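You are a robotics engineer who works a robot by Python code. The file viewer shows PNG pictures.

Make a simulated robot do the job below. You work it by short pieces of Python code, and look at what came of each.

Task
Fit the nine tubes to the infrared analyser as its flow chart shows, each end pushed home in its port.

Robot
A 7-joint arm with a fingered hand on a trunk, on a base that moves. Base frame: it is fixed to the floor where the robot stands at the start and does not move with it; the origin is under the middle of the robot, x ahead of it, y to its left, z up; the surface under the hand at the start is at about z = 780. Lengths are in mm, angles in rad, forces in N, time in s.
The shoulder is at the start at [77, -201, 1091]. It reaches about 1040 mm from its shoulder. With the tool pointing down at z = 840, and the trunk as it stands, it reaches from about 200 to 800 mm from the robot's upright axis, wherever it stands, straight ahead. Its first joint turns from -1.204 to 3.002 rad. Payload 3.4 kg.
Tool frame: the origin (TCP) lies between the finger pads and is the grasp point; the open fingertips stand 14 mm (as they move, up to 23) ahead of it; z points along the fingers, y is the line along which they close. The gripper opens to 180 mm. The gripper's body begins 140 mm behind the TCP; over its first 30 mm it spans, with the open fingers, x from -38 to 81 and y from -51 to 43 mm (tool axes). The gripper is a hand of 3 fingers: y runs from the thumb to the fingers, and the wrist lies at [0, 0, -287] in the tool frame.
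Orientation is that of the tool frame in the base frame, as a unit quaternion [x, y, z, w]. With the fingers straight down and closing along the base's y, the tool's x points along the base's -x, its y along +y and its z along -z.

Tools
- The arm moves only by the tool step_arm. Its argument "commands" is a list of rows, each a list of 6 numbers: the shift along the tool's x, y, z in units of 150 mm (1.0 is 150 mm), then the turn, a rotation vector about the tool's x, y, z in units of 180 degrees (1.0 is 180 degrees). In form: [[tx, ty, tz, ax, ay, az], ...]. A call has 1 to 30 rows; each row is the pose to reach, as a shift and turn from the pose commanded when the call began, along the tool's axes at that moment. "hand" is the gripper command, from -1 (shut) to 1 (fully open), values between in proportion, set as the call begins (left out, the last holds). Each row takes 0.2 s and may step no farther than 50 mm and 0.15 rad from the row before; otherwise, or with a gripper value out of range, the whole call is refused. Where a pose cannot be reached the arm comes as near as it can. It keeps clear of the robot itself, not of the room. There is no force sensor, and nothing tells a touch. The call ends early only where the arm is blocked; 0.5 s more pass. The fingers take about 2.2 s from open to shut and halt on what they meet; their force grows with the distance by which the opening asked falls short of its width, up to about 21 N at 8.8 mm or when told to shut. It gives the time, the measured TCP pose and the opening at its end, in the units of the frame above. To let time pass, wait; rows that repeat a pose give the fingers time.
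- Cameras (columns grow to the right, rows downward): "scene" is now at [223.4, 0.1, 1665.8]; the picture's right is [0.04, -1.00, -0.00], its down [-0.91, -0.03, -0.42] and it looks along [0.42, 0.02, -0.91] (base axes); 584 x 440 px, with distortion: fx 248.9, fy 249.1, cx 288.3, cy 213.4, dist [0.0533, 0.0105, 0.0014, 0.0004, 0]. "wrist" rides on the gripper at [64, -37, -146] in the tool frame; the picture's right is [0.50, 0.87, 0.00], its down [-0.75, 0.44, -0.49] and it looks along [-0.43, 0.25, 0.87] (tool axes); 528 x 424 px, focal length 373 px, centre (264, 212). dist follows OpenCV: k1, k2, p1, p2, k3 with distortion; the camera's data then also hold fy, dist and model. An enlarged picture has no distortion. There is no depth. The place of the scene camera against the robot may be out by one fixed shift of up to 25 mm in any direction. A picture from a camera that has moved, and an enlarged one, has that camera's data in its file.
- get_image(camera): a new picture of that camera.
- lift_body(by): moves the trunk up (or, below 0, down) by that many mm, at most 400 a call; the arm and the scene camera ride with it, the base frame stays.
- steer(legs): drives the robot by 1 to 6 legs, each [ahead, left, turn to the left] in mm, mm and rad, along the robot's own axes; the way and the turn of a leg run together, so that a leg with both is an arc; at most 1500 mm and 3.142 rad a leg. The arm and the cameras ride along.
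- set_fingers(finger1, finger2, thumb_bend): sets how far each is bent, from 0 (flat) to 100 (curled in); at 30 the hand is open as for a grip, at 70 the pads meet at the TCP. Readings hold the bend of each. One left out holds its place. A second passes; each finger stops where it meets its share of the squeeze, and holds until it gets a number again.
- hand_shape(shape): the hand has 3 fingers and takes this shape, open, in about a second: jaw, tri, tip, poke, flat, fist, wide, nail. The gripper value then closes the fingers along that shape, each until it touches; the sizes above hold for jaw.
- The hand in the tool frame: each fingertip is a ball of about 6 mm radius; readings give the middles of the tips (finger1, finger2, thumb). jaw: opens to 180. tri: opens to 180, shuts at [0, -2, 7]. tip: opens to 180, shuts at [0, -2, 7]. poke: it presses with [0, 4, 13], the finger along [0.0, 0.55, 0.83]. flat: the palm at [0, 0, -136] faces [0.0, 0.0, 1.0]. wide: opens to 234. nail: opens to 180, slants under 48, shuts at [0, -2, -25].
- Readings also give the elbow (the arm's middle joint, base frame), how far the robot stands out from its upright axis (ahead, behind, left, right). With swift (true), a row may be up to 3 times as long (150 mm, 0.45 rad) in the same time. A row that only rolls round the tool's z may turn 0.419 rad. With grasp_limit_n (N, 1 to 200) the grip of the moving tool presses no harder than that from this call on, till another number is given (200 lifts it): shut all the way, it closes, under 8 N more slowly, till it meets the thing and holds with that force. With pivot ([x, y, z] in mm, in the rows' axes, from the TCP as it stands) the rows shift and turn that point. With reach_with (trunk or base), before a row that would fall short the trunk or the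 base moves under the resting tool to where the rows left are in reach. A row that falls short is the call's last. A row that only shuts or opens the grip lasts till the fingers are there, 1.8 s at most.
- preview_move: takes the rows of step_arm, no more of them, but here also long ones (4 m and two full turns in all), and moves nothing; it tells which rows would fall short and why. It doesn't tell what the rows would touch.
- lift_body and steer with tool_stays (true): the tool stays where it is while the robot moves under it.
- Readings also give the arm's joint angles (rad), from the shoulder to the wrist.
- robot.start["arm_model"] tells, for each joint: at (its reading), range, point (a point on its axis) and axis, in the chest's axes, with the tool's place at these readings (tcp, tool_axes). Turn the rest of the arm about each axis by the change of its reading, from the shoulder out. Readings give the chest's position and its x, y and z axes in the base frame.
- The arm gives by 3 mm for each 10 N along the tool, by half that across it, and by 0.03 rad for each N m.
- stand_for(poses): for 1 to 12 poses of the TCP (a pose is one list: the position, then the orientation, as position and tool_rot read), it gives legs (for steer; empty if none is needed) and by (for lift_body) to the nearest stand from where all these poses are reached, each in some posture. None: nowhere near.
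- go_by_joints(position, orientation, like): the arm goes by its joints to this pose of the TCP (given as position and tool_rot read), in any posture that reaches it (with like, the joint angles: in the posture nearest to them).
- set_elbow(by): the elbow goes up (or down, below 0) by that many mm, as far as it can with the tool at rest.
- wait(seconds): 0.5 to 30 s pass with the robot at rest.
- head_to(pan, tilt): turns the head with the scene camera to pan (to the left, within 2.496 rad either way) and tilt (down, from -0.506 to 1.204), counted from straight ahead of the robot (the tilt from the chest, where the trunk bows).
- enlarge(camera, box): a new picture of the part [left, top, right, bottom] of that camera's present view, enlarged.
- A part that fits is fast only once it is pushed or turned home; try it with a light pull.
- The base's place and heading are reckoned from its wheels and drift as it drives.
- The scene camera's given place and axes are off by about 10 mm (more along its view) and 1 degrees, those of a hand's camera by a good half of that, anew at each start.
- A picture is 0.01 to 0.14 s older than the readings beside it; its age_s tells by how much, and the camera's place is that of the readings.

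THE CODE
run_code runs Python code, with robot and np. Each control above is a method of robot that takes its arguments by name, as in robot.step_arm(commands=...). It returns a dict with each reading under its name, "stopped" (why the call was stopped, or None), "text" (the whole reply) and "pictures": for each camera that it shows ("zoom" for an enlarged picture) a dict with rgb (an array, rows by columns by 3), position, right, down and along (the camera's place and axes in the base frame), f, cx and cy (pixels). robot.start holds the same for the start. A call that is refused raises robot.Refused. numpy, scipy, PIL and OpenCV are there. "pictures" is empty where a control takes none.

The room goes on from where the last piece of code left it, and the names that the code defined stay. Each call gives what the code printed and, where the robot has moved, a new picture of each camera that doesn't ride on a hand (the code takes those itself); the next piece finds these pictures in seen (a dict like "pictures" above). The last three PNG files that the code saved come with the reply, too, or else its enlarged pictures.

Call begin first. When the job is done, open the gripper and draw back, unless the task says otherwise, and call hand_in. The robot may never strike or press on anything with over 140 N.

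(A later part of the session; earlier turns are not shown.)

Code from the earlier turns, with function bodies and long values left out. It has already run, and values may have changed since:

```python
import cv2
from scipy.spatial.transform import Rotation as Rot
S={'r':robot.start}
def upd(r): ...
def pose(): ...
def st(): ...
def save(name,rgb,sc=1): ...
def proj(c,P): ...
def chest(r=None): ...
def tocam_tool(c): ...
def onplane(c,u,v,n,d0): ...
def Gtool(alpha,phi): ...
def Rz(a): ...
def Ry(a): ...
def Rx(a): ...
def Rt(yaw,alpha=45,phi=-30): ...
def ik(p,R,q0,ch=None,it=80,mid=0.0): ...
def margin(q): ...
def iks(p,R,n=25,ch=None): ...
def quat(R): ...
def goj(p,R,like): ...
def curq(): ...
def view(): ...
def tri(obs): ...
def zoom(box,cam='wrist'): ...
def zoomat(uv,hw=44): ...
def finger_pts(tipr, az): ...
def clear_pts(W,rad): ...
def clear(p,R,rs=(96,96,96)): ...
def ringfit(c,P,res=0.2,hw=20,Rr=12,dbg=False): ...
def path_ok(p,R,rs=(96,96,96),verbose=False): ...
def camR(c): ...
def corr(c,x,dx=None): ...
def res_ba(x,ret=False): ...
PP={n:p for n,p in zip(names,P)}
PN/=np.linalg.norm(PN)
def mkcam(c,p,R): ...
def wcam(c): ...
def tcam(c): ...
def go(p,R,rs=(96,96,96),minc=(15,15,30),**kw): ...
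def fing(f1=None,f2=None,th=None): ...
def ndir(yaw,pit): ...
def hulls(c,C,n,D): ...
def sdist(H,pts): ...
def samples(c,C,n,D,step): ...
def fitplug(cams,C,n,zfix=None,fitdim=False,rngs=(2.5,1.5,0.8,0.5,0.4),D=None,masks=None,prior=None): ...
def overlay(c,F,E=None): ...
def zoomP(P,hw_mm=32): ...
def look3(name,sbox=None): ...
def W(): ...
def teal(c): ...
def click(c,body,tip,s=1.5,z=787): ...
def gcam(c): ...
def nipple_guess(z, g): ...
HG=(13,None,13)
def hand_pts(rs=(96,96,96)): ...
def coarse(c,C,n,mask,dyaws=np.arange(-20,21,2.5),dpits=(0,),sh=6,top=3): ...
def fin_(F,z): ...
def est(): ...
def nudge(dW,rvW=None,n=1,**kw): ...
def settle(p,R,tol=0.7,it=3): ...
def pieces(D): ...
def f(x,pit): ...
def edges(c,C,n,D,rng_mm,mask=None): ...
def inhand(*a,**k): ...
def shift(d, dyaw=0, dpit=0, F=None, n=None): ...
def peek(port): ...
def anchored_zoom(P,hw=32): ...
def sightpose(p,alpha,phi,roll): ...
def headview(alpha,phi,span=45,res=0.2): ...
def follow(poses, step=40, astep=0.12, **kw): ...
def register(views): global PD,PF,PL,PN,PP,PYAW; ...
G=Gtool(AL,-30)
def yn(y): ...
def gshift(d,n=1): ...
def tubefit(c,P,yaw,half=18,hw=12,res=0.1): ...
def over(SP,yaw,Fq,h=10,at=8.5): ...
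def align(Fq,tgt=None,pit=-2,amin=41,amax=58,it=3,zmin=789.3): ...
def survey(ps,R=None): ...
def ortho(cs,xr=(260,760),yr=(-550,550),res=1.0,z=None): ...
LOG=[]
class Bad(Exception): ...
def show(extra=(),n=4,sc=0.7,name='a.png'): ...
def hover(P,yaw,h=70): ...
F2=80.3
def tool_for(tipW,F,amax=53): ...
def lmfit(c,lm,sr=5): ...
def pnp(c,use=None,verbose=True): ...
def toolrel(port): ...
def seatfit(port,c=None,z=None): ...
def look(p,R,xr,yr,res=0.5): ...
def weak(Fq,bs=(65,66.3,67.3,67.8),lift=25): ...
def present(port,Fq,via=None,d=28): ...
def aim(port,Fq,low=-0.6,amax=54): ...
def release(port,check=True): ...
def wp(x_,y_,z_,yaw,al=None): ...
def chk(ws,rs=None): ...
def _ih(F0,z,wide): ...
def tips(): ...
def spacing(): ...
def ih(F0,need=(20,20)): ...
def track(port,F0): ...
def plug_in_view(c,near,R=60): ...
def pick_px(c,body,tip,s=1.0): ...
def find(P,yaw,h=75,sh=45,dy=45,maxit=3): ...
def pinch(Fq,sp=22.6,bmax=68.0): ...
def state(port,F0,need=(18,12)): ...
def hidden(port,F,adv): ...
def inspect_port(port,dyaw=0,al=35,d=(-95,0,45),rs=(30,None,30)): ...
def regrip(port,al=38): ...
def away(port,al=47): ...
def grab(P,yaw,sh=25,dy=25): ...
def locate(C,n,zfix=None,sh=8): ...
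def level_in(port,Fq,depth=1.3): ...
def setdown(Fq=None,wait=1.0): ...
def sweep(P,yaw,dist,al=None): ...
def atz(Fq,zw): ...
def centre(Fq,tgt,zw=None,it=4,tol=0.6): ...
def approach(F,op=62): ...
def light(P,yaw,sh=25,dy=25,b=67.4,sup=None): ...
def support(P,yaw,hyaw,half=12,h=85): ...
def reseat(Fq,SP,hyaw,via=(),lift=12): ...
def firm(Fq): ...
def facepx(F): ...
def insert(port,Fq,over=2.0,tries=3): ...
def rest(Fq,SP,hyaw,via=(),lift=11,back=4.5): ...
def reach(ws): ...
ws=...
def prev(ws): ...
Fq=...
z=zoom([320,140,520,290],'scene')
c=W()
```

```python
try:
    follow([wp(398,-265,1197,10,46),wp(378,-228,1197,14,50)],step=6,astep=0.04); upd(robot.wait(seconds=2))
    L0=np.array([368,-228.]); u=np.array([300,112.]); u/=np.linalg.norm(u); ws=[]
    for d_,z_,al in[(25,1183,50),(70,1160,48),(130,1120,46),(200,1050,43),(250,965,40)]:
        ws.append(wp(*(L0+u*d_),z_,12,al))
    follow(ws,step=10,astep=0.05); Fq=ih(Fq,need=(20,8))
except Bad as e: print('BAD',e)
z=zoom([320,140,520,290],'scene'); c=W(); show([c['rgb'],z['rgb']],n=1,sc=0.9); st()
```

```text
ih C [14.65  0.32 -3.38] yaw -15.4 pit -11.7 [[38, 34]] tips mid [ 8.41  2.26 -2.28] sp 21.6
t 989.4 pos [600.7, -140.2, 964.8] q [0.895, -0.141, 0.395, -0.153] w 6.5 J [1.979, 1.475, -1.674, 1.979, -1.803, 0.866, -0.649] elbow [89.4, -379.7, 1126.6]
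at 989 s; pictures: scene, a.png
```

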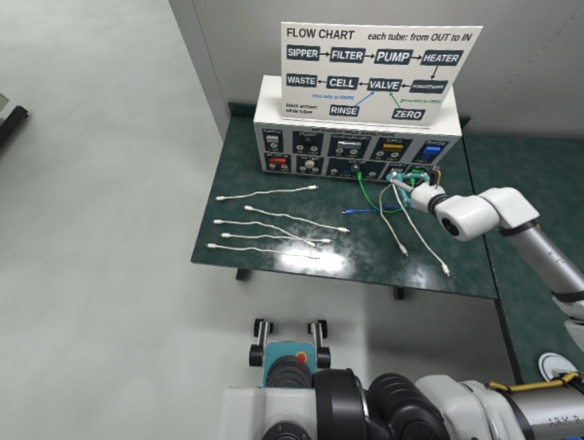

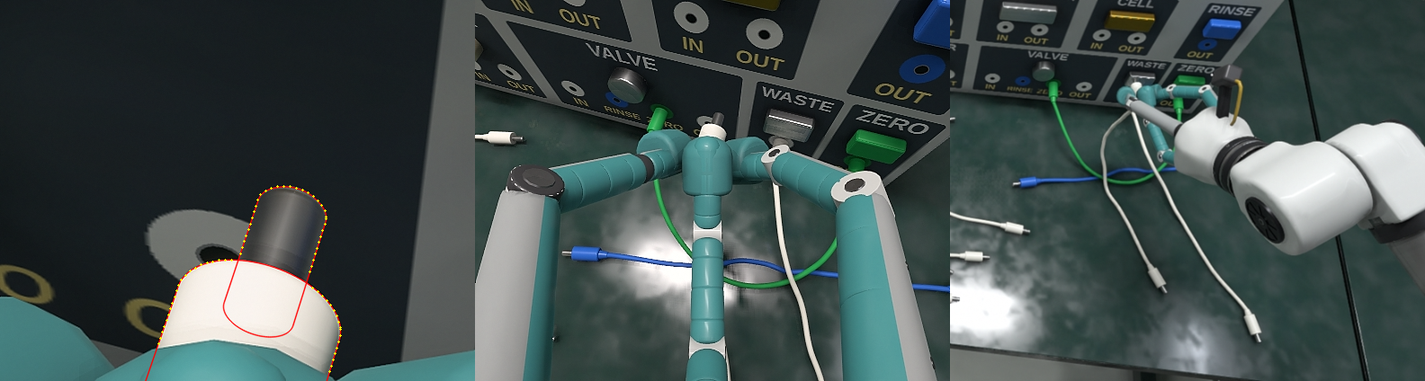

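```python
try:
    p,R=tool_for(PP['vout']-5*PN,Fq); print(clear(p,R,HG))
    Fq=present('vout',Fq); Fq=aim('vout',Fq)
except Bad as e: print('BAD',e)
z=zoom([320,140,460,245],'scene'); c=W(); show([c['rgb'],z['rgb']],n=1,sc=0.9)
```

```text
(np.float64(9.360485382666525), np.float64(33.76049417096942))
[ 67.36  33.76 147.87   0.     0.47]
ih C [14.74  0.38 -3.64] yaw -16.0 pit -12.3 [[37, 32]] tips mid [ 8.41  2.26 -2.28] sp 21.6
Traceback (most recent call last):
  File "code129", line 3, in <module>
    Fq=present('vout',Fq); Fq=aim('vout',Fq)
  File "code79", line 7, in present
    follow((via or [])+[(p-35*PN+[0,0,5],R),(p,R)],step=15,astep=0.08); upd(robot.wait(seconds=0.5)); return state(port,Fq)
                                                                                                             ~~~~~^^^^^^^^^
  File "code92", line 11, in state
    F=ih(F0,need=need); c,ob,dx=pnp(W(),verbose=False); R=camR(c)@CR.T; p=c['position']-R@CP
                                ~~~^^^^^^^^^^^^^^^^^^^
  File "code72", line 28, in pnp
    o=ringfit(c,PP[n])
                ~~^^^
KeyError: 'pose'
at 994 s; pictures: scene, 1649_zoom.png
```

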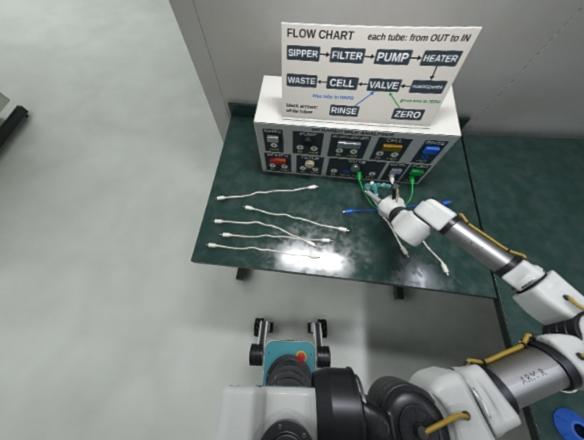

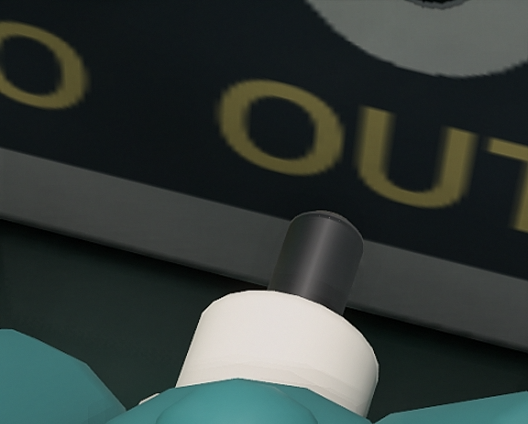

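```python
import types,dis
def used(co):
    s={i.argval for i in dis.get_instructions(co) if i.opname=='LOAD_GLOBAL'}
    for k_ in co.co_consts:
        if isinstance(k_,types.CodeType): s|=used(k_)
    return s
dep={}
for k_,f_ in list(globals().items()):
    if isinstance(f_,types.FunctionType) and f_.__code__.co_filename.startswith('code'):
        for g_ in used(f_.__code__):
            if g_ in globals() and not callable(globals()[g_]) and not isinstance(globals()[g_],types.ModuleType): dep.setdefault(g_,[]).append(k_)
for g_ in dep: print(g_,dep[g_][:6])
print(list(PP))
```

```text
S ['upd', 'pose', 'st', 'chest', 'curq', '_inhand0']
robot ['move', 'hand', 'wimg', 'goj', 'prev', 'zoom']
AX ['fk']
Q0 ['fk']
T0p ['fk']
T0R ['fk']
PT ['fk']
RNG ['ik', 'margin', 'iks']
V ['view', 'res_ba']
ZT ['clear_pts', 'tubefit', 'over', 'reseat', 'rest']
PP ['clear_pts', 'res_ba', 'pnp', 'state', 'peek', 'register']
PL ['clear_pts', 'ringfit', 'state', 'shift', 'register', 'lmfit']
PD ['clear_pts']
PN ['clear_pts', 'state', 'register', 'track', 'seatfit', 'present']
PU ['ringfit', 'shift', 'register', 'lmfit']
names ['res_ba', 'pnp', 'register']
OBS ['res_ba']
CP ['wcam', 'tcam', 'zoomP', 'gcam', 'est', 'state']
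HE ['wcam']
CR ['wcam', 'tcam', 'zoomP', 'gcam', 'est', 'state']
TH ['hulls']
NOEND ['edges', 'locate', 'inhand', 'track', '_ih', '_track']
DIM ['fitplug', 'coarse', 'seatfit']
MID ['look3', '_inhand0']
seen ['look3']
ZP ['locate', 'ortho', 'hover', 'find', 'centre', 'pick_px']
G ['gcam', 'tool_for', '_inhand0', 'state', 'peek', 'gshift']
PYAW ['tool_for', 'regrip', 'inspect_port', 'away']
AL ['tool_for', 'align', 'regrip', 'wp', 'sweep']
LM ['pnp']
PF ['state', 'shift', 'peek', 'track', 'toolrel', 'seatfit']
HC ['sightpose']
F2 ['approach', 'regrip', 'sweep']
HG ['approach', 'present', 'chk', 'sweep']
GC ['approach']
GE ['align']
FM ['survey']
LOG ['ih', 'show', 'find', 'track', 'seatfit', '_track']
HBOX ['ih', 'track', 'insert']
RES ['lmfit']
OG ['lmfit']
LL ['lmfit']
UU ['lmfit']
BLK ['hidden']
['sip', 'pin', 'pout', 'hin', 'hout', 'cin', 'cout', 'rinse', 'hein', 'heout', 'fin', 'fout', 'vin', 'vr', 'vz', 'vout', 'win', 'zout']
at 994 s; pictures: none, as the robot has not moved
```

```python
names=list(PP); LOG.clear()
try:
    Fq=state('vout',Fq); Fq=aim('vout',Fq)
except Bad as e: print('BAD',e)
c=W(); show([c['rgb']],n=2,sc=0.9)
```

```text
ih C [14.71  0.38 -3.58] yaw -16.0 pit -12.4 [[36, 34]] tips mid [ 8.41  2.26 -2.28] sp 21.6
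   tip rel [-27.96   1.08  -0.26] ang [-0.34 -0.53] marks 8 [ 0.25 -0.14 -0.14]
ih C [14.82  0.41 -4.09] yaw -15.7 pit -16.0 [[35, 29]] tips mid [ 8.41  2.26 -2.28] sp 21.6
   tip rel [-11.4   -0.89  -3.09] ang [ 0.05 -3.76] marks 4 [ 0.15 -0.86  1.  ]
ih C [14.81  0.43 -4.13] yaw -15.4 pit -17.4 [[34, 29]] tips mid [ 8.41  2.26 -2.28] sp 21.6
   tip rel [-3.4   0.53 -1.94] ang [ 0.19 -5.18] marks 2 [ 0.12 -0.76 -0.13]
ih C [14.78  0.43 -4.09] yaw -15.5 pit -17.1 [[35, 28]] tips mid [ 8.41  2.26 -2.28] sp 21.6
   tip rel [-3.02  0.59 -1.62] ang [ 0.19 -4.87] marks 1 [ 0.34 -0.61 -0.1 ]
ih C [14.81  0.44 -4.14] yaw -15.5 pit -16.9 [[34, 29]] tips mid [ 8.41  2.26 -2.28] sp 21.6
   tip rel [-3.21  0.2  -0.93] ang [ 0.14 -4.67] marks 1 [-0.14  0.76  0.31]
at 1001 s; pictures: scene, a.png
```

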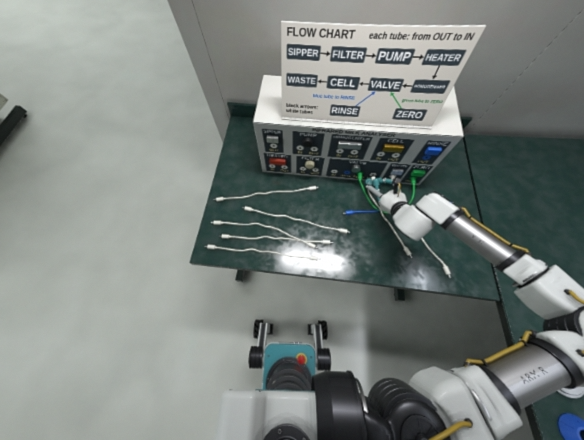

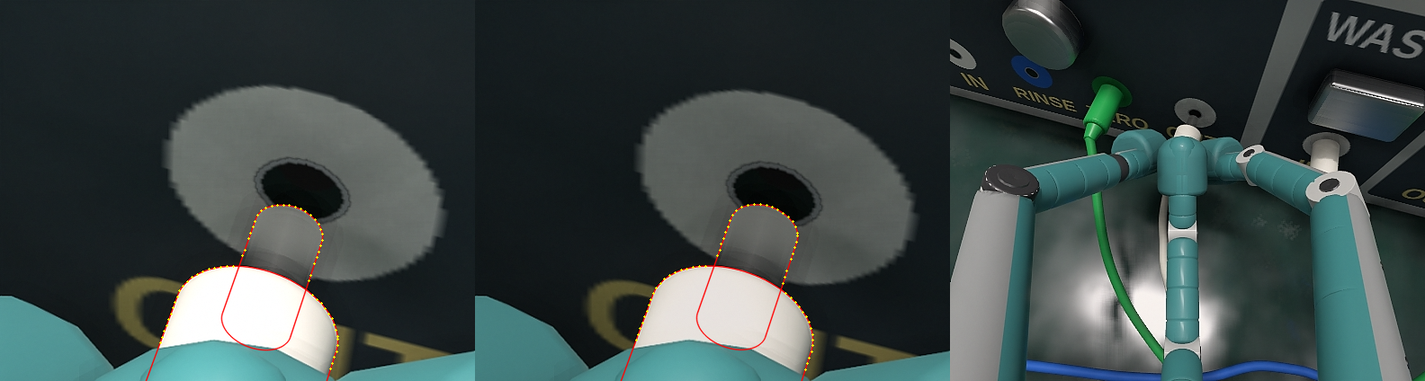

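```python
try:
    shift([-0.5,-0.1,0.3],0,3.5,Fq); Fq=state('vout',Fq)
    for i in range(2):
        e=np.array([-3,0,-0.4])-Fq['rel']
        if np.abs(e[1:]).max()<0.6: break
        shift(e*[0.5,0.6,0.6]); Fq=state('vout',Fq)
    Fq=insert('vout',Fq)
except Bad as e: print('BAD',e)
c=W(); show([c['rgb']],n=5,sc=0.8)
```

```text
ih C [14.73  0.43 -4.05] yaw -15.4 pit -17.7 [[34, 29]] tips mid [ 8.41  2.26 -2.28] sp 21.6
   tip rel [-4.17 -0.55 -0.33] ang [ 0.34 -2.11] marks 2 [ 0.12 -0.16 -0.34]
face [-13.29  -0.2   -0.33] ang [ 0.42 -2.41] tool [-40.91  -4.71   0.28] C [14.7   0.44 -4.02] [[34, 29]] 2
face [-12.53  -0.58   1.11] ang [ 0.39 -2.54] tool [-40.15  -5.07   1.71] C [14.69  0.43 -3.98] [[35, 21]] 2
face [-11.79  -0.82   0.47] ang [ 0.55 -2.9 ] tool [-39.36  -5.36   1.13] C [14.67  0.43 -3.95] [[34, 21]] 2
face [-10.88   0.41  -0.35] ang [ 0.57 -3.83] tool [-38.45  -4.12   0.46] C [14.69  0.42 -3.88] [[34, 18]] 2
face [-10.1    0.15   0.19] ang [ 0.51 -3.89] tool [-37.69  -4.37   1.03] C [14.7   0.43 -3.9 ] [[32, 14]] 2
face [-9.67 -0.13  0.51] ang [ 0.41 -3.95] tool [-37.14  -4.54   1.07] C [14.65  0.4  -3.58] [[35, 11]] 2
face [-8.51 -0.01  0.24] ang [ 0.54 -3.53] tool [-35.84  -4.46   0.43] C [14.59  0.4  -3.27] [[35, 8]] 2
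face [-6.27  0.02  0.49] ang [ 0.52 -3.96] tool [-33.91  -4.53   1.27] C [14.78  0.44 -3.84] [[34, 1]] 2
face [-4.53  0.16  0.35] ang [-0.1  -4.33] tool [-32.08  -4.24   0.98] C [14.76  0.44 -3.58] [[34, 1]] 2
face [-2.74  0.29 -0.13] ang [-0.29 -4.07] tool [-30.16  -4.07   0.33] C [14.67  0.48 -3.44] [[32, 0]] 1
face [-1.95  0.09  0.29] ang [-0.53 -3.9 ] tool [-28.87  -4.17   0.53] C [14.23  0.53 -3.15] [[33, 0]] 1
face [-1.9  -0.01  0.38] ang [-0.64 -4.11] tool [-28.27  -4.23   0.93] C [13.66  0.69 -3.24] [[31, 0]] 1
face [-0.99 -0.38  0.1 ] ang [-0.66 -3.24] tool [-26.4   -4.44   0.37] C [12.74  0.78 -2.88] [[28, 0]] 1
face [-0.7   0.07  0.06] ang [-0.01 -1.92] tool [-25.48  -4.27  -0.27] C [12.26  1.02 -2.43] [[27, 0]] 1
remaining 2.6986354224749434
   tool [-25.49  -4.3   -0.24] tips [ 2.69 -7.27 -3.78 11.87 12.44 -1.51] 1
   tool [-24.52  -4.84   0.12] tips [ 2.35 -6.66 -4.1  11.87 12.44 -1.51] 1
at 1021 s; pictures: scene, a.png
```

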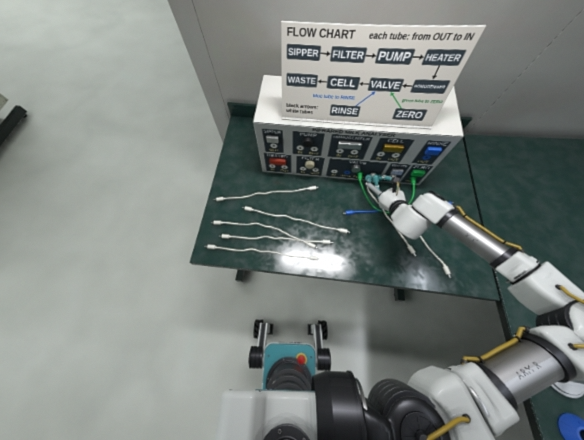

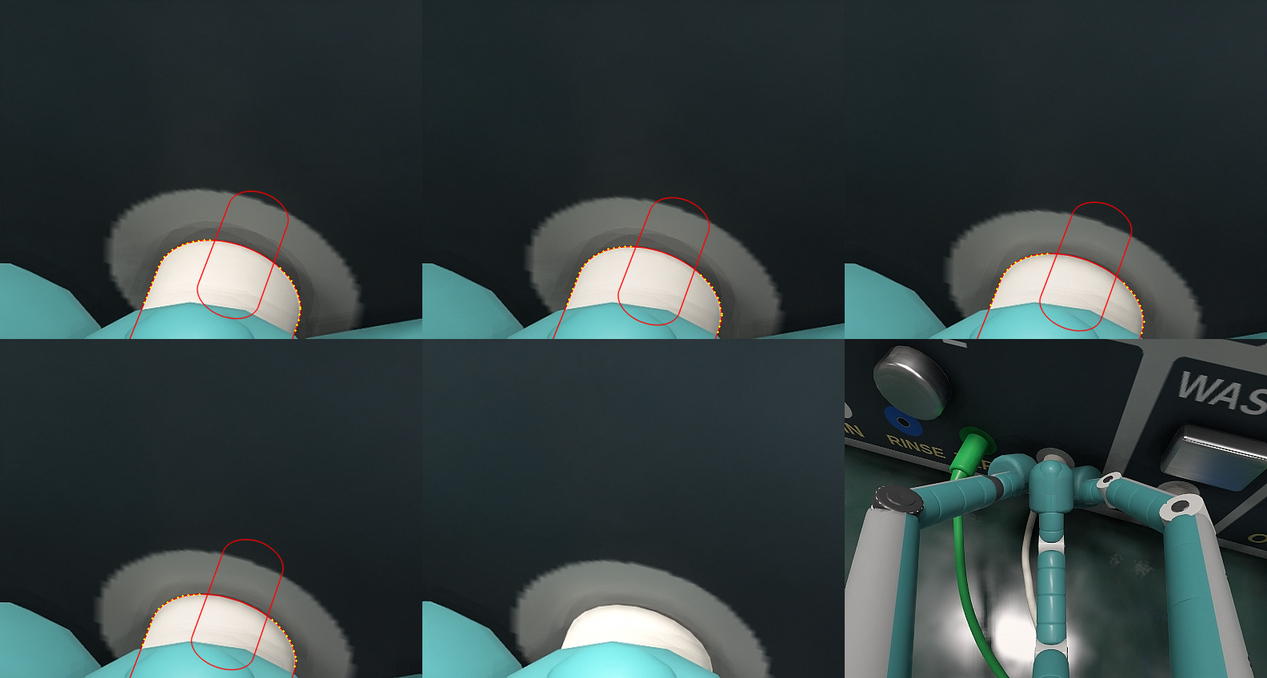

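```python
try:
    F=release('vout')
except Bad as e: print('BAD',e)
c=W(); show([c['rgb']],n=1,sc=1.1)
```

```text
vout seat: face [-0.46 -0.04  0.04] ang [-0.17  0.06] [[92, 0]] marks 4
at 1029 s; pictures: scene, a.png
```

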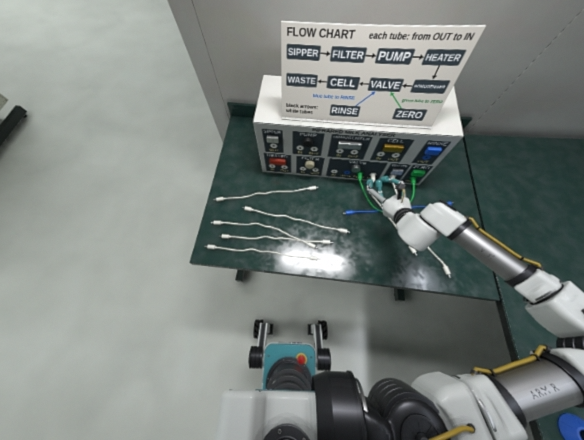

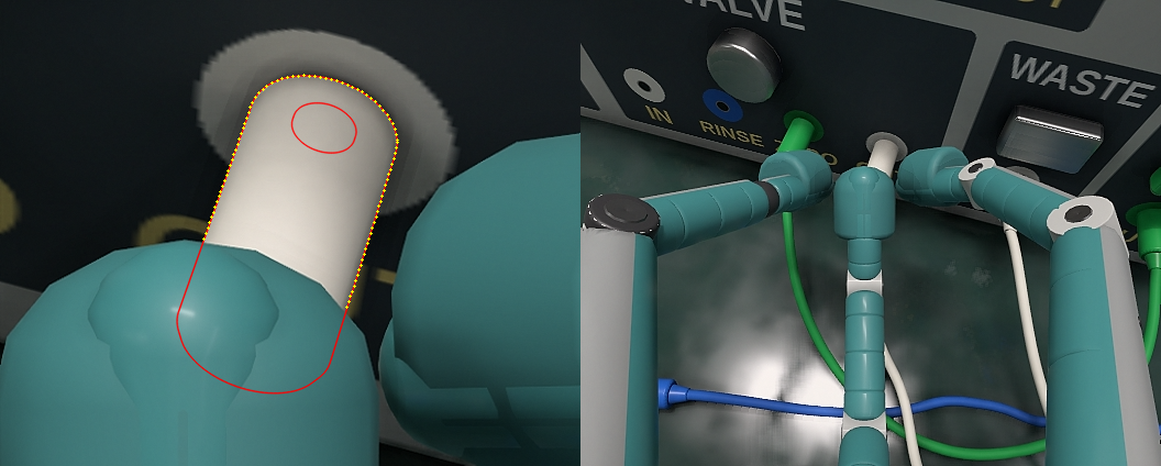

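```python
away('vout'); print(S['r']['fingertips'],S['r']['bend'])
go([520,-200,1050],Rt(0,47),(48,50,48)); ims=[]
for b in [(55,55,55),(62,62,62),(66,66,66),(68,55,68),(55,68,68)]:
    fing(*b); print(b,S['r']['fingertips']); ims.append(zoom([164,80,364,240])['rgb'])
ims.append(W()['rgb']); show(ims,n=0,sc=1.0)
```

```text
[[41.0, 24.0, 7.1], [-39.7, 23.0, 8.0], [-0.1, -47.4, 6.8]] [52.0, 52.0, 52.0]
(55, 55, 55) [[34.3, 20.4, 7.4], [-35.4, 19.7, 7.0], [0.1, -40.2, 7.2]]
(62, 62, 62) [[20.7, 11.2, 7.0], [-20.8, 11.6, 6.6], [0.4, -23.8, 6.6]]
(66, 66, 66) [[12.6, 7.3, 7.8], [-13.5, 7.8, 6.5], [-0.6, -15.0, 7.1]]
(68, 55, 68) [[9.1, 4.8, 6.4], [-33.6, 20.2, 6.8], [-0.4, -11.1, 7.6]]
(55, 68, 68) [[35.6, 19.9, 6.5], [-10.4, 5.7, 6.8], [-0.4, -11.1, 7.6]]
at 1039 s; pictures: scene, a.png
```

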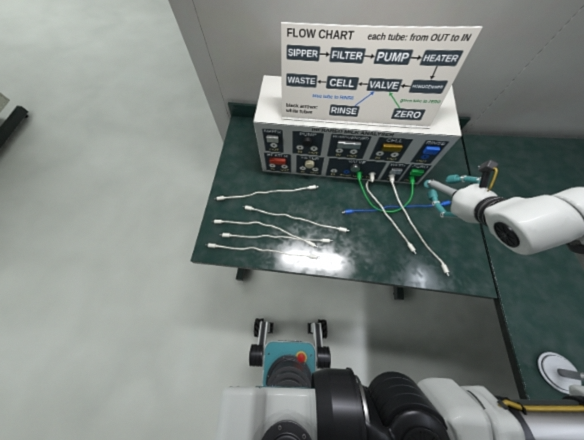

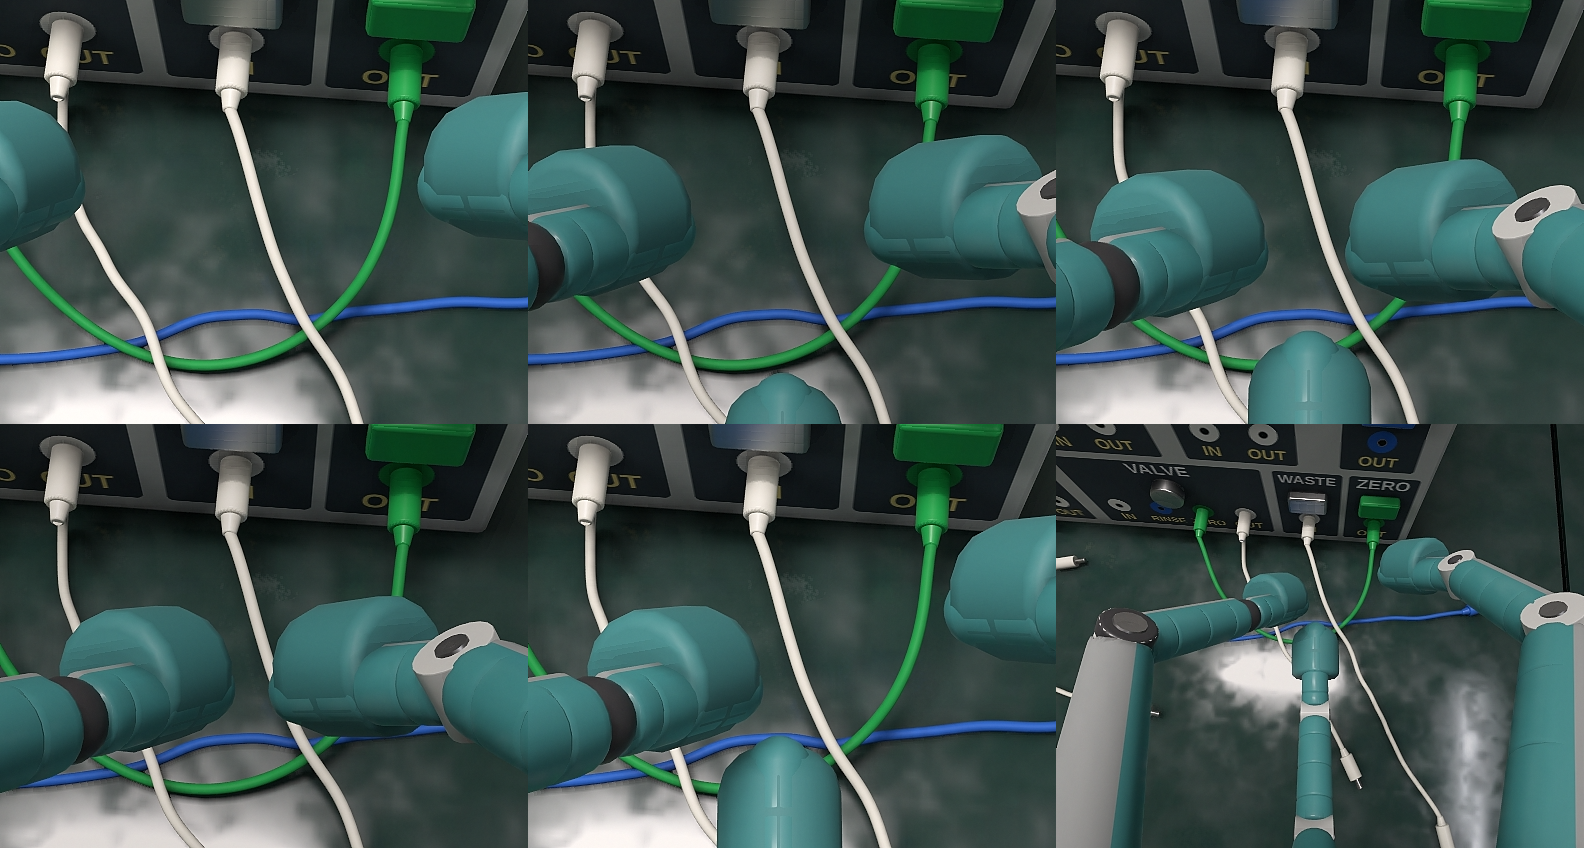

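```python
sc=seen['scene']; print(sc['position'],sc['along'],sc['right'],S['r']['head pan, tilt'],S['r']['chest position'],S['r']['trunk travel left (down, up)'])
def pv(ws):
    p0,R0=pose(); rows=[[float(x) for x in np.r_[R0.T@(p-p0)/150,Rot.from_matrix(R0.T@R).as_rotvec()/np.pi]] for p,R in ws]
    r=robot.preview_move(commands=rows); print(r['text'][:400]); return r
P=np.array([470,130,1400.]); v=P-sc['position']; print(np.linalg.norm(v)); v/=np.linalg.norm(v)
zt=np.array([0,1,0.]); zt-=v*(zt@v); zt/=np.linalg.norm(zt); xt=-v; Rs=np.c_[xt,np.cross(zt,xt),zt]
print(Rs); r=pv([wp(480,-100,1250,30,30),(P,Rs)]); print(clear(P,Rs,(30,30,30)))
```

```text
[ 142.3  193.7 1691.6] [ 0.42  0.02 -0.91] [ 0.04 -1.   -0.01] [0.037, 1.134] [0.3, 193.2, 1116.7] [-223.0, 319.0]
443.25561474165215
[[-0.74  0.66  0.11]
 [ 0.14  0.    0.99]
 [ 0.66  0.75 -0.1 ]]
every row is in reach
fingertips at the last pose, as now bent (base frame): [[457.0, 141.0, 1434.0], [480.0, 134.0, 1393.0], [462.0, 136.0, 1388.0]]
(np.float64(215.72293028801514), np.float64(568.8796453820813))
at 1039 s; pictures: scene
```

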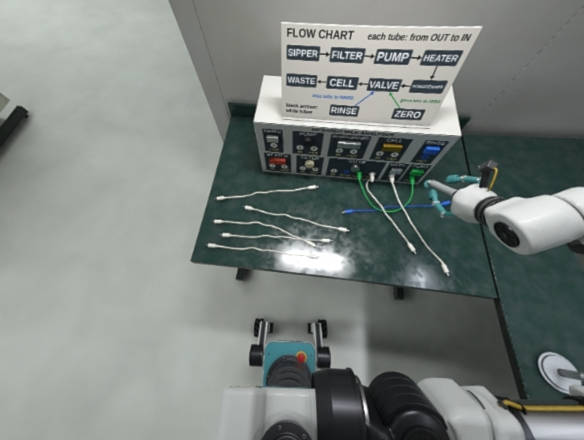

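```python
fing(64,64,64)
P=np.array([410,140,1450.]); v=P-sc['position']; v/=np.linalg.norm(v)
zt=np.array([0,1,0.]); zt-=v*(zt@v); zt/=np.linalg.norm(zt); xt=-v; Rs=np.c_[xt,np.cross(zt,xt),zt]
r=pv([wp(480,-100,1250,30,30),(P,Rs)])
if 'every row' in r['text']:
    follow([wp(480,-100,1250,30,30),(P,Rs)],step=30,astep=0.1)
    s0=robot.get_image(camera='scene')['pictures']['scene']; uv=proj(s0,P); print(uv,s0['position'])
    z1=zoom([uv[0]-25,uv[1]-37,uv[0]+72,uv[1]+37],'scene'); save('a.png',z1['rgb'],2); print(S['r']['fingertips'])
```

```text
every row is in reach
fingertips at the last pose, as now bent (base frame): [[403.0, 148.0, 1465.0], [428.0, 143.0, 1442.0], [396.0, 146.0, 1431.0]]
[337.51 109.07] [ 131.3  194.9 1702.7]
[[17.7, 9.8, 7.5], [-16.9, 10.5, 7.4], [-0.2, -20.2, 7.3]]
at 1048 s; pictures: scene, a.png
```

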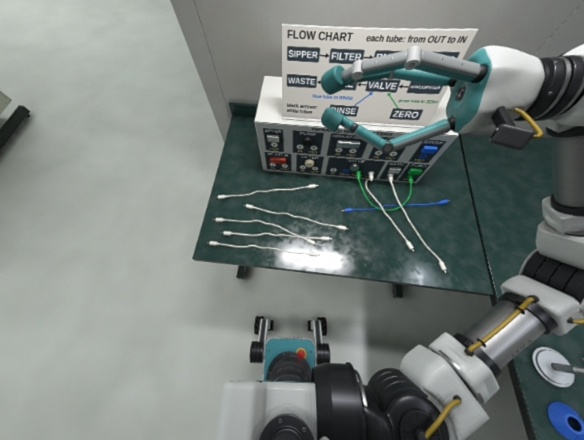

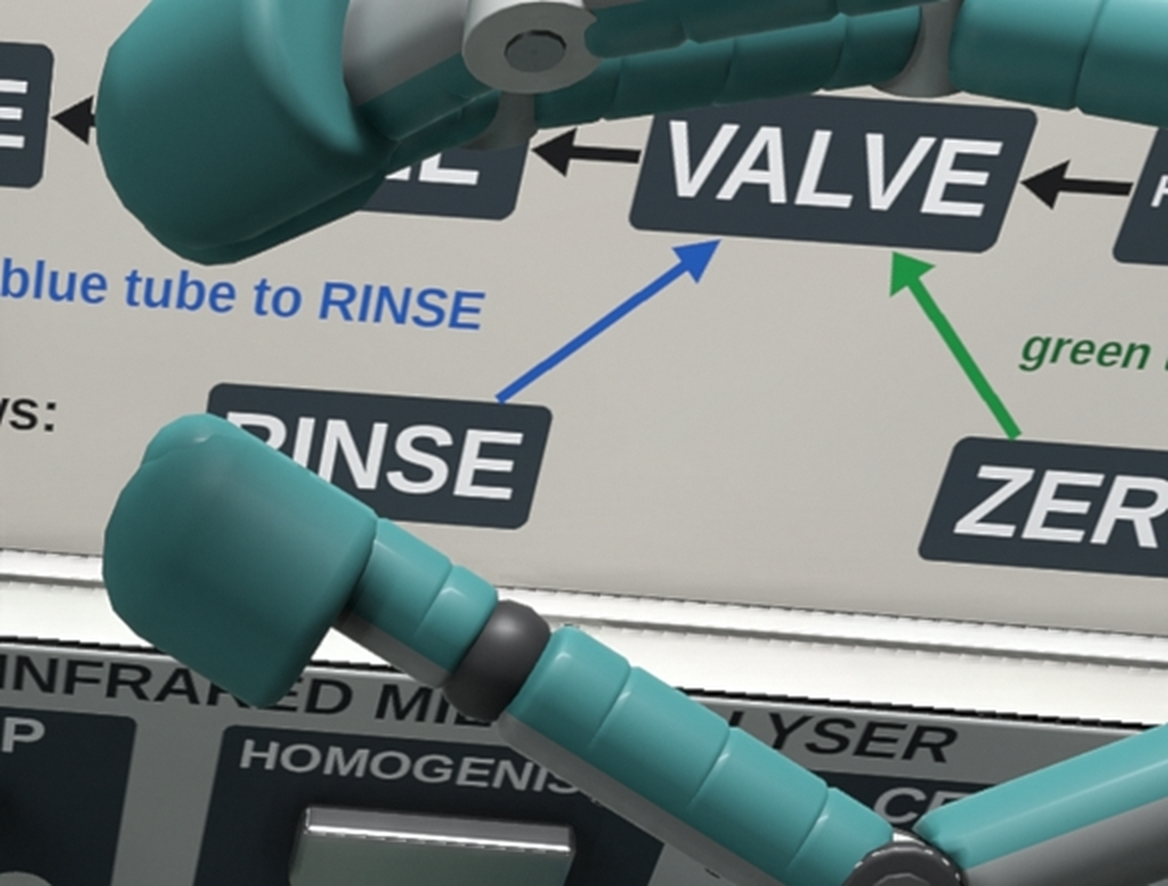

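```python
fing(60,F2,60); fing(66.5,None,66.5)
def Rview(al,P,cpos):
    n=P-cpos; n/=np.linalg.norm(n); up=np.array([0,-1,0.]); up-=n*(up@n); up/=np.linalg.norm(up)
    return np.c_[n,np.cross(up,n),up]@Gtool(al,-30).T
P=np.array([440,130,1440.]); cpos=s0['position']
r=pv([(P,Rview(75,P,cpos)),(P,Rview(60,P,cpos)),(P,Rview(47,P,cpos)),(P,Rview(35,P,cpos))])
for al in(75,47,35): print(P-287*Rview(al,P,cpos)[:,2])
```

```text
would fall short: row 1, 2, 3, 4 (row 1: joint 7 at its end (1 is at the shoulder); short by 26.0 mm and 2.147 rad; another posture of the arm reaches the last pose; with reach_with the robot looks for a place from which the rows are in reach)
fingertips at the last pose, as now bent (base frame): [[438.0, 126.0, 1423.0], [437.0, 105.0, 1441.0], [455.0, 126.0, 1443.0]]
[ 350.76 -131.99 1515.94]
[ 267.54  -46.31 1586.76]
[ 243.39    4.62 1607.31]
at 1051 s; pictures: scene
```

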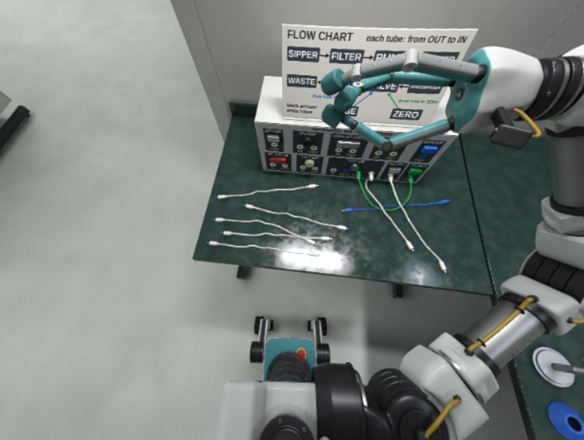

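```python
def Rview(al,P,cpos):
    n=cpos-P; n/=np.linalg.norm(n); up=np.array([0,-1,0.]); up-=n*(up@n); up/=np.linalg.norm(up)
    return np.c_[n,np.cross(up,n),up]@Gtool(al,-30).T
P=np.array([370,150,1450.]); als=(80,62,47,33)
r=pv([(P,Rview(al,P,cpos)) for al in als]); print([clear(P,Rview(al,P,cpos),HG) for al in als]); ims=[]; SIL={}
if 'every row' in r['text']:
  for al in als:
    try: follow([(P,Rview(al,P,cpos))],step=30,astep=0.1)
    except RuntimeError: break
    s0=robot.get_image(camera='scene')['pictures']['scene']; cpos=s0['position']; uv=proj(s0,P)
    z1=zoom([uv[0]-40,uv[1]-37,uv[0]+57,uv[1]+37],'scene'); pe,Re=est(); RG=Re@Gtool(al,-30); print(al,RG.T@(z1['position']-pe))
    g=np.arange(-40,40,0.15); Y,X=np.meshgrid(-g,-g,indexing='ij'); tm=np.array(S['r']['fingertips'])[[0,2]].mean(0)
    Wp=pe+Re@tm+X[...,None]*(-RG[:,1])+Y[...,None]*RG[:,2]; uv=proj(z1,Wp.reshape(-1,3)).reshape(len(g),len(g),2).astype(np.float32)
    im=cv2.remap(z1['rgb'],uv[...,0]-0.5,uv[...,1]-0.5,cv2.INTER_CUBIC); SIL[al]=im.copy()
    for k_ in range(0,len(g),33): im[k_,::4]=(255,255,0); im[::4,k_]=(255,255,0)
    ims.append(im)
  save('a.png',np.vstack([np.hstack(ims[:2]),np.hstack(ims[2:])]) if len(ims)==4 else np.hstack(ims))
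```

```text
every row is in reach
fingertips at the last pose, as now bent (base frame): [[373.0, 149.0, 1466.0], [368.0, 126.0, 1452.0], [353.0, 149.0, 1448.0]]
[(np.float64(305.250482879416), np.float64(602.0399159993495)), (np.float64(233.1317318633274), np.float64(538.1063967019332)), (np.float64(187.0433057860248), np.float64(490.07919628620505)), (np.float64(155.62478675994453), np.float64(452.6706356872618))]
80 [344.86  -1.62  -0.77]
62 [344.3    1.65   0.88]
47 [350.22  -1.83  -0.49]
33 [351.89   0.41  -1.46]
at 1057 s; pictures: scene, a.png
```

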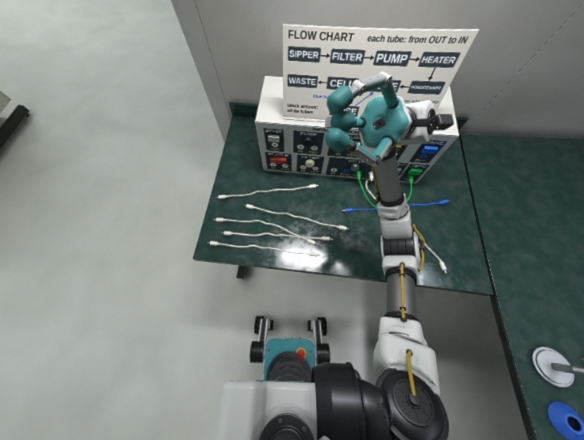

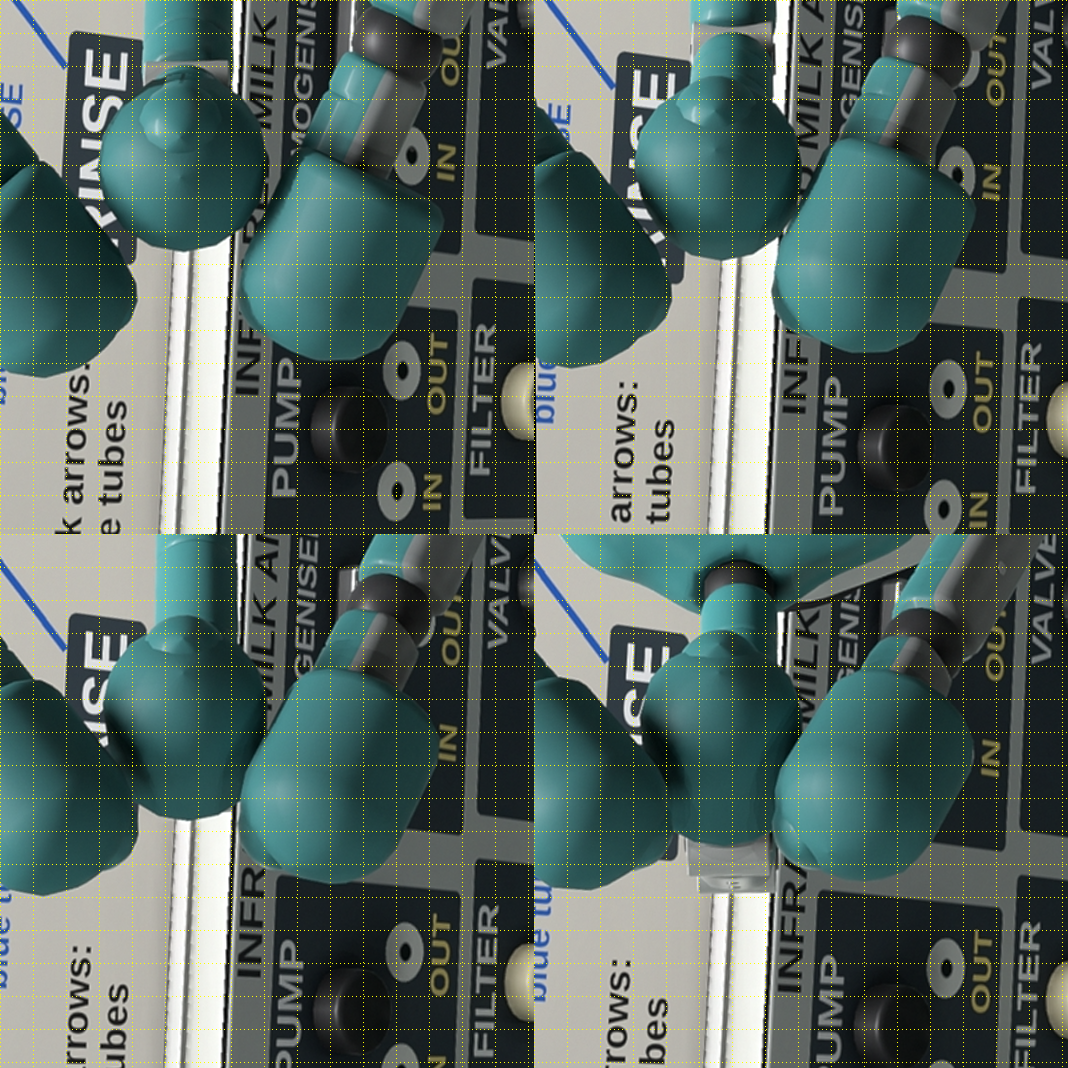

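```python
follow([(P,Rview(47,P,cpos))],step=30,astep=0.1); ims=[]; ims2=[]
for f2 in(80.3,84,90,100):
    fing(None,f2,None); print(f2,(np.array(S['r']['fingertips'])@G).round(1).tolist())
    s0=robot.get_image(camera='scene')['pictures']['scene']; uv=proj(s0,P)
    z1=zoom([uv[0]-40,uv[1]-37,uv[0]+57,uv[1]+37],'scene'); ims.append(np.rot90(cv2.resize(z1['rgb'],(528,424))[:,:424]).copy())
    z=gcam(zoom([184,60,344,188])); im=z['rgb'].copy()
    for s_ in(-13,0,13,24.6):
        u_=proj(z,np.array([15.5+s_,0,-2.])); cv2.circle(im,(int(u_[0]),int(u_[1])),4,(255,0,0),-1)
    ims2.append(im[:,52:476])
save('a.png',np.vstack([np.hstack(ims),np.hstack(ims2)]),0.9)
```

```text
80.3 [[10.1, -12.9, -0.0], [5.6, -0.4, 23.3], [10.1, 13.2, -0.9]]
84 [[10.1, -12.9, -0.0], [4.3, 0.4, 36.6], [10.1, 13.2, -0.9]]
90 [[10.1, -12.9, -0.0], [1.0, -0.0, 55.3], [10.1, 13.2, -0.9]]
100 [[10.1, -12.9, -0.0], [-14.2, 0.0, 79.4], [10.1, 13.2, -0.9]]
at 1063 s; pictures: scene, a.png
```

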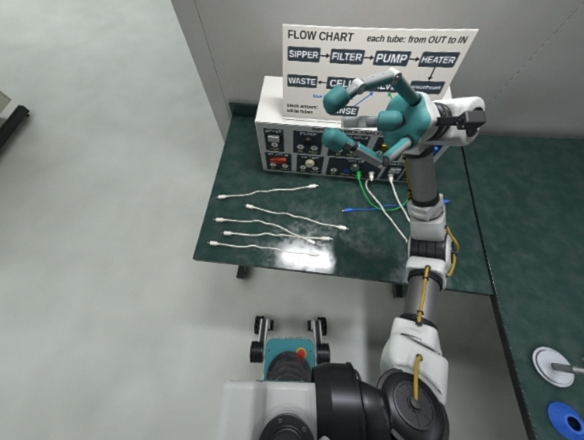

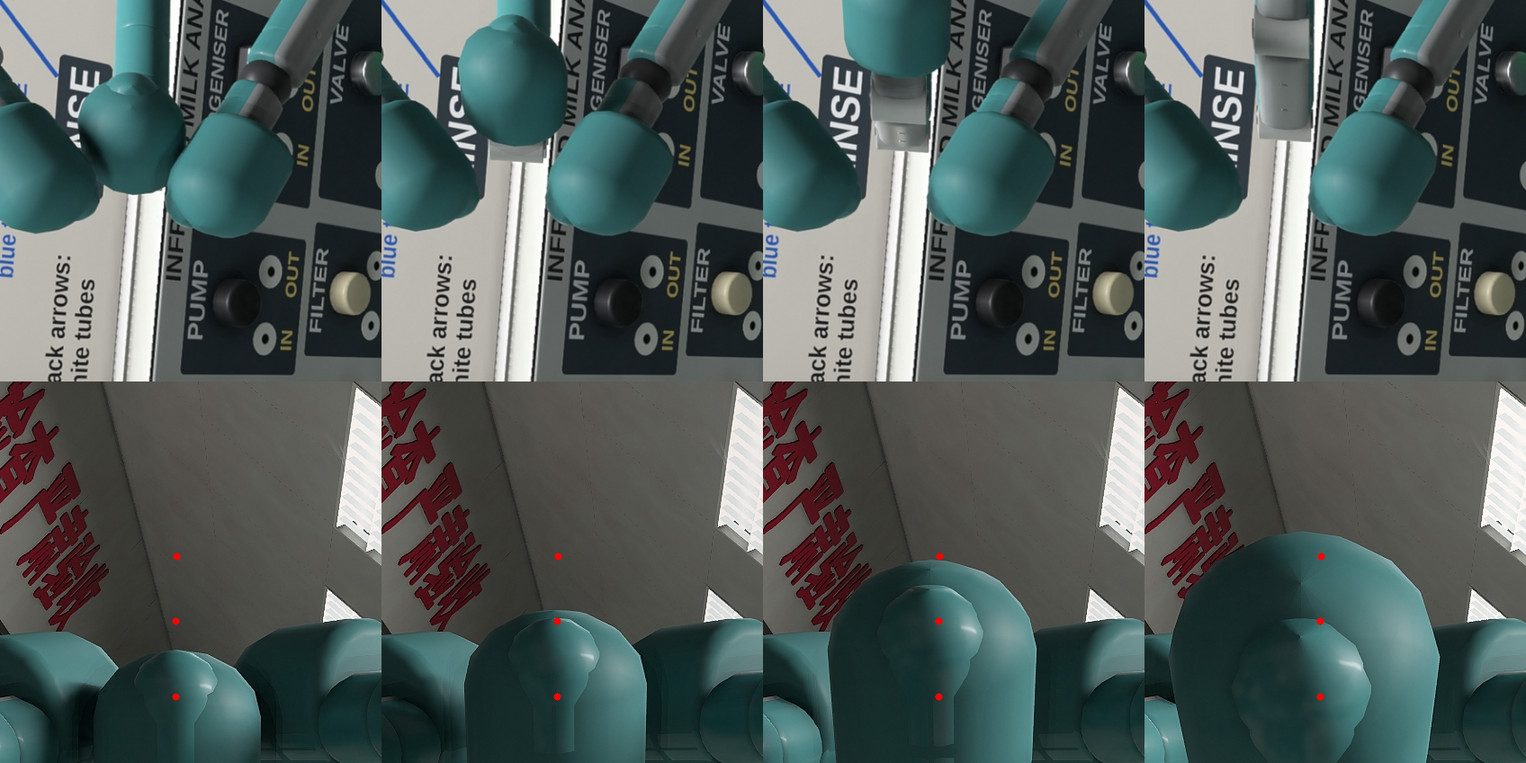

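```python
F2=81.6
fing(55,None,55); fing(48,50,48)
ws=[(np.array([410,140,1450.]),Rs),wp(480,-100,1250,30,30),wp(470,-200,1080,0,60)]
r=pv(ws); assert 'every row' in r['text']; follow(ws,step=35,astep=0.12); st()
vs=survey([(450,-250,1030),(450,-20,1030),(450,200,1030),(450,400,1030)])
save('a.png',ortho(vs,(270,770),(-500,560),0.75))
```

```text
every row is in reach
fingertips at the last pose, as now bent (base frame): [[495.0, -249.0, 1087.0], [463.0, -200.0, 1103.0], [496.0, -152.0, 1087.0]]
t 1073.3 pos [470.0, -199.9, 1080.2] q [0.933, -0.25, 0.251, -0.063] w 82.0 J [1.442, 1.419, -0.625, 1.937, -1.634, 1.758, -0.59] elbow [98.4, -378.7, 1129.9]
at 1082 s; pictures: scene, a.png
```

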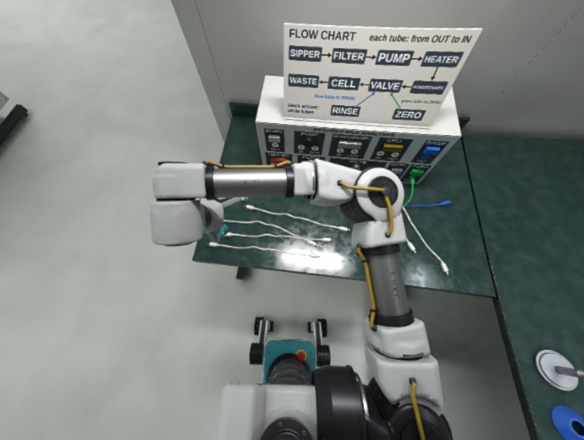

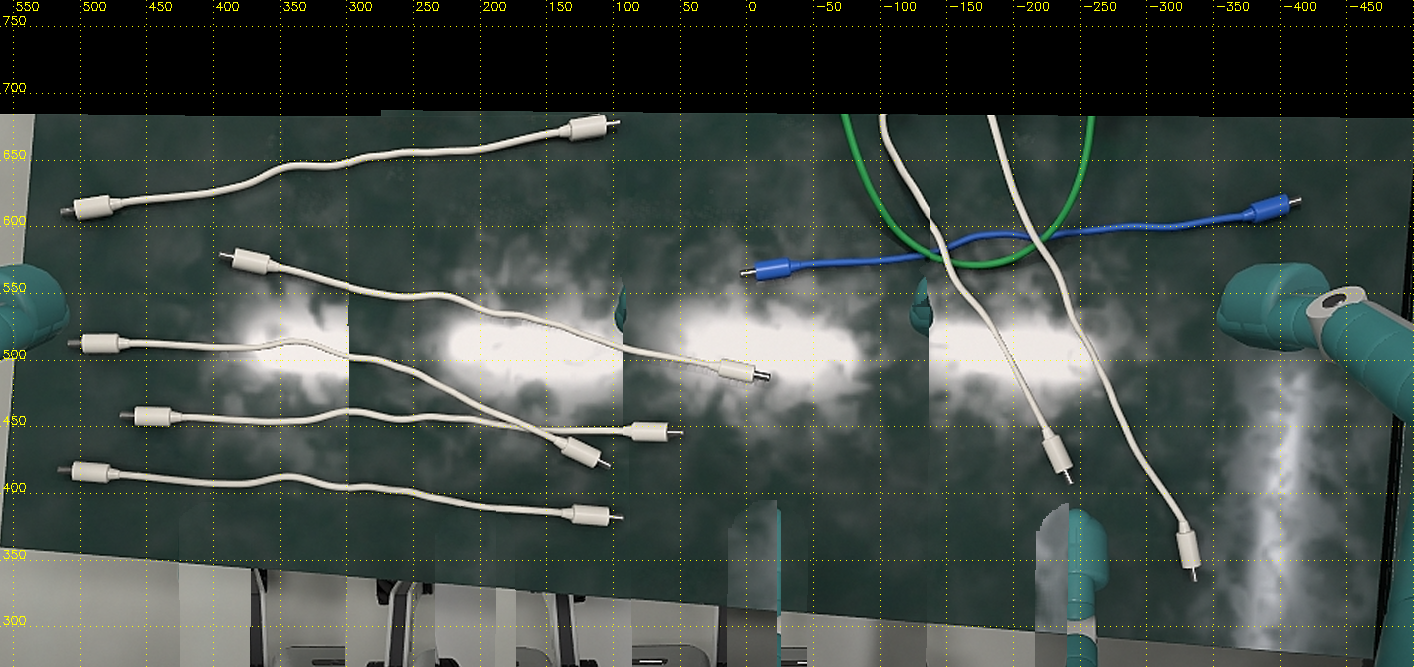

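```python
LOG.clear()
try:
    follow(chk([wp(500,100,950,45,55),wp(520,20,900,100,47)],(48,50,48)),step=40)
    SP,SY=support([504,75],81,110)
    Fq=light([568,-19],98,b=67.3)
    gshift([0,0,4],n=2); Fq=ih(Fq,need=(15,8))
except Bad as e: print('BAD',e)
c=W(); show([c['rgb']],n=5,sc=0.8); st()
```

```text
chk [93.13 74.43 83.18 -0.    0.41]
tube [505.61  74.74 780.85] yaw 78.6 dia 4.9 inl 1.00
plug [568.09 -18.79 784.66] yaw 99.0 pit 0.1 [[125, 44]]
ih C [14.99  0.8  -6.95] yaw -0.2 pit 0.2 [[27, 38]] tips mid [14.04  0.81  2.98] sp 43.1
ih C [16.14  0.79 -5.87] yaw -0.2 pit 0.4 [[34, 37]] tips mid [14.04  0.81  2.98] sp 43.1
ih C [16.12 -0.08 -4.14] yaw -0.2 pit 0.3 [[36, 35]] tips mid [14.04  0.81  2.98] sp 43.1
ih C [15.27  0.15 -4.65] yaw -0.2 pit 0.4 [[32, 37]] tips mid [14.04  0.81  2.98] sp 43.1
ih C [15.27  0.18 -5.05] yaw -0.2 pit 0.3 [[32, 37]] tips mid [14.04  0.81  2.98] sp 43.1
  centred [15.1   0.17 -4.59]
ih C [14.64 -0.16 -5.95] yaw -2.6 pit 0.3 [[27, 37]] tips mid [ 9.89  0.18 -1.23] sp 21.6
ih C [14.46 -0.37 -5.93] yaw -3.9 pit 1.3 [[27, 37]] tips mid [ 9.28  0.   -0.72] sp 22.1
t 1098.4 pos [570.2, -35.7, 794.3] q [0.767, 0.528, 0.157, -0.329] w 7.6 J [1.361, 0.967, -1.393, 1.133, -0.955, 1.419, -2.744] elbow [248.5, -299.8, 1040.5]
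at 1098 s; pictures: scene, a.png
```

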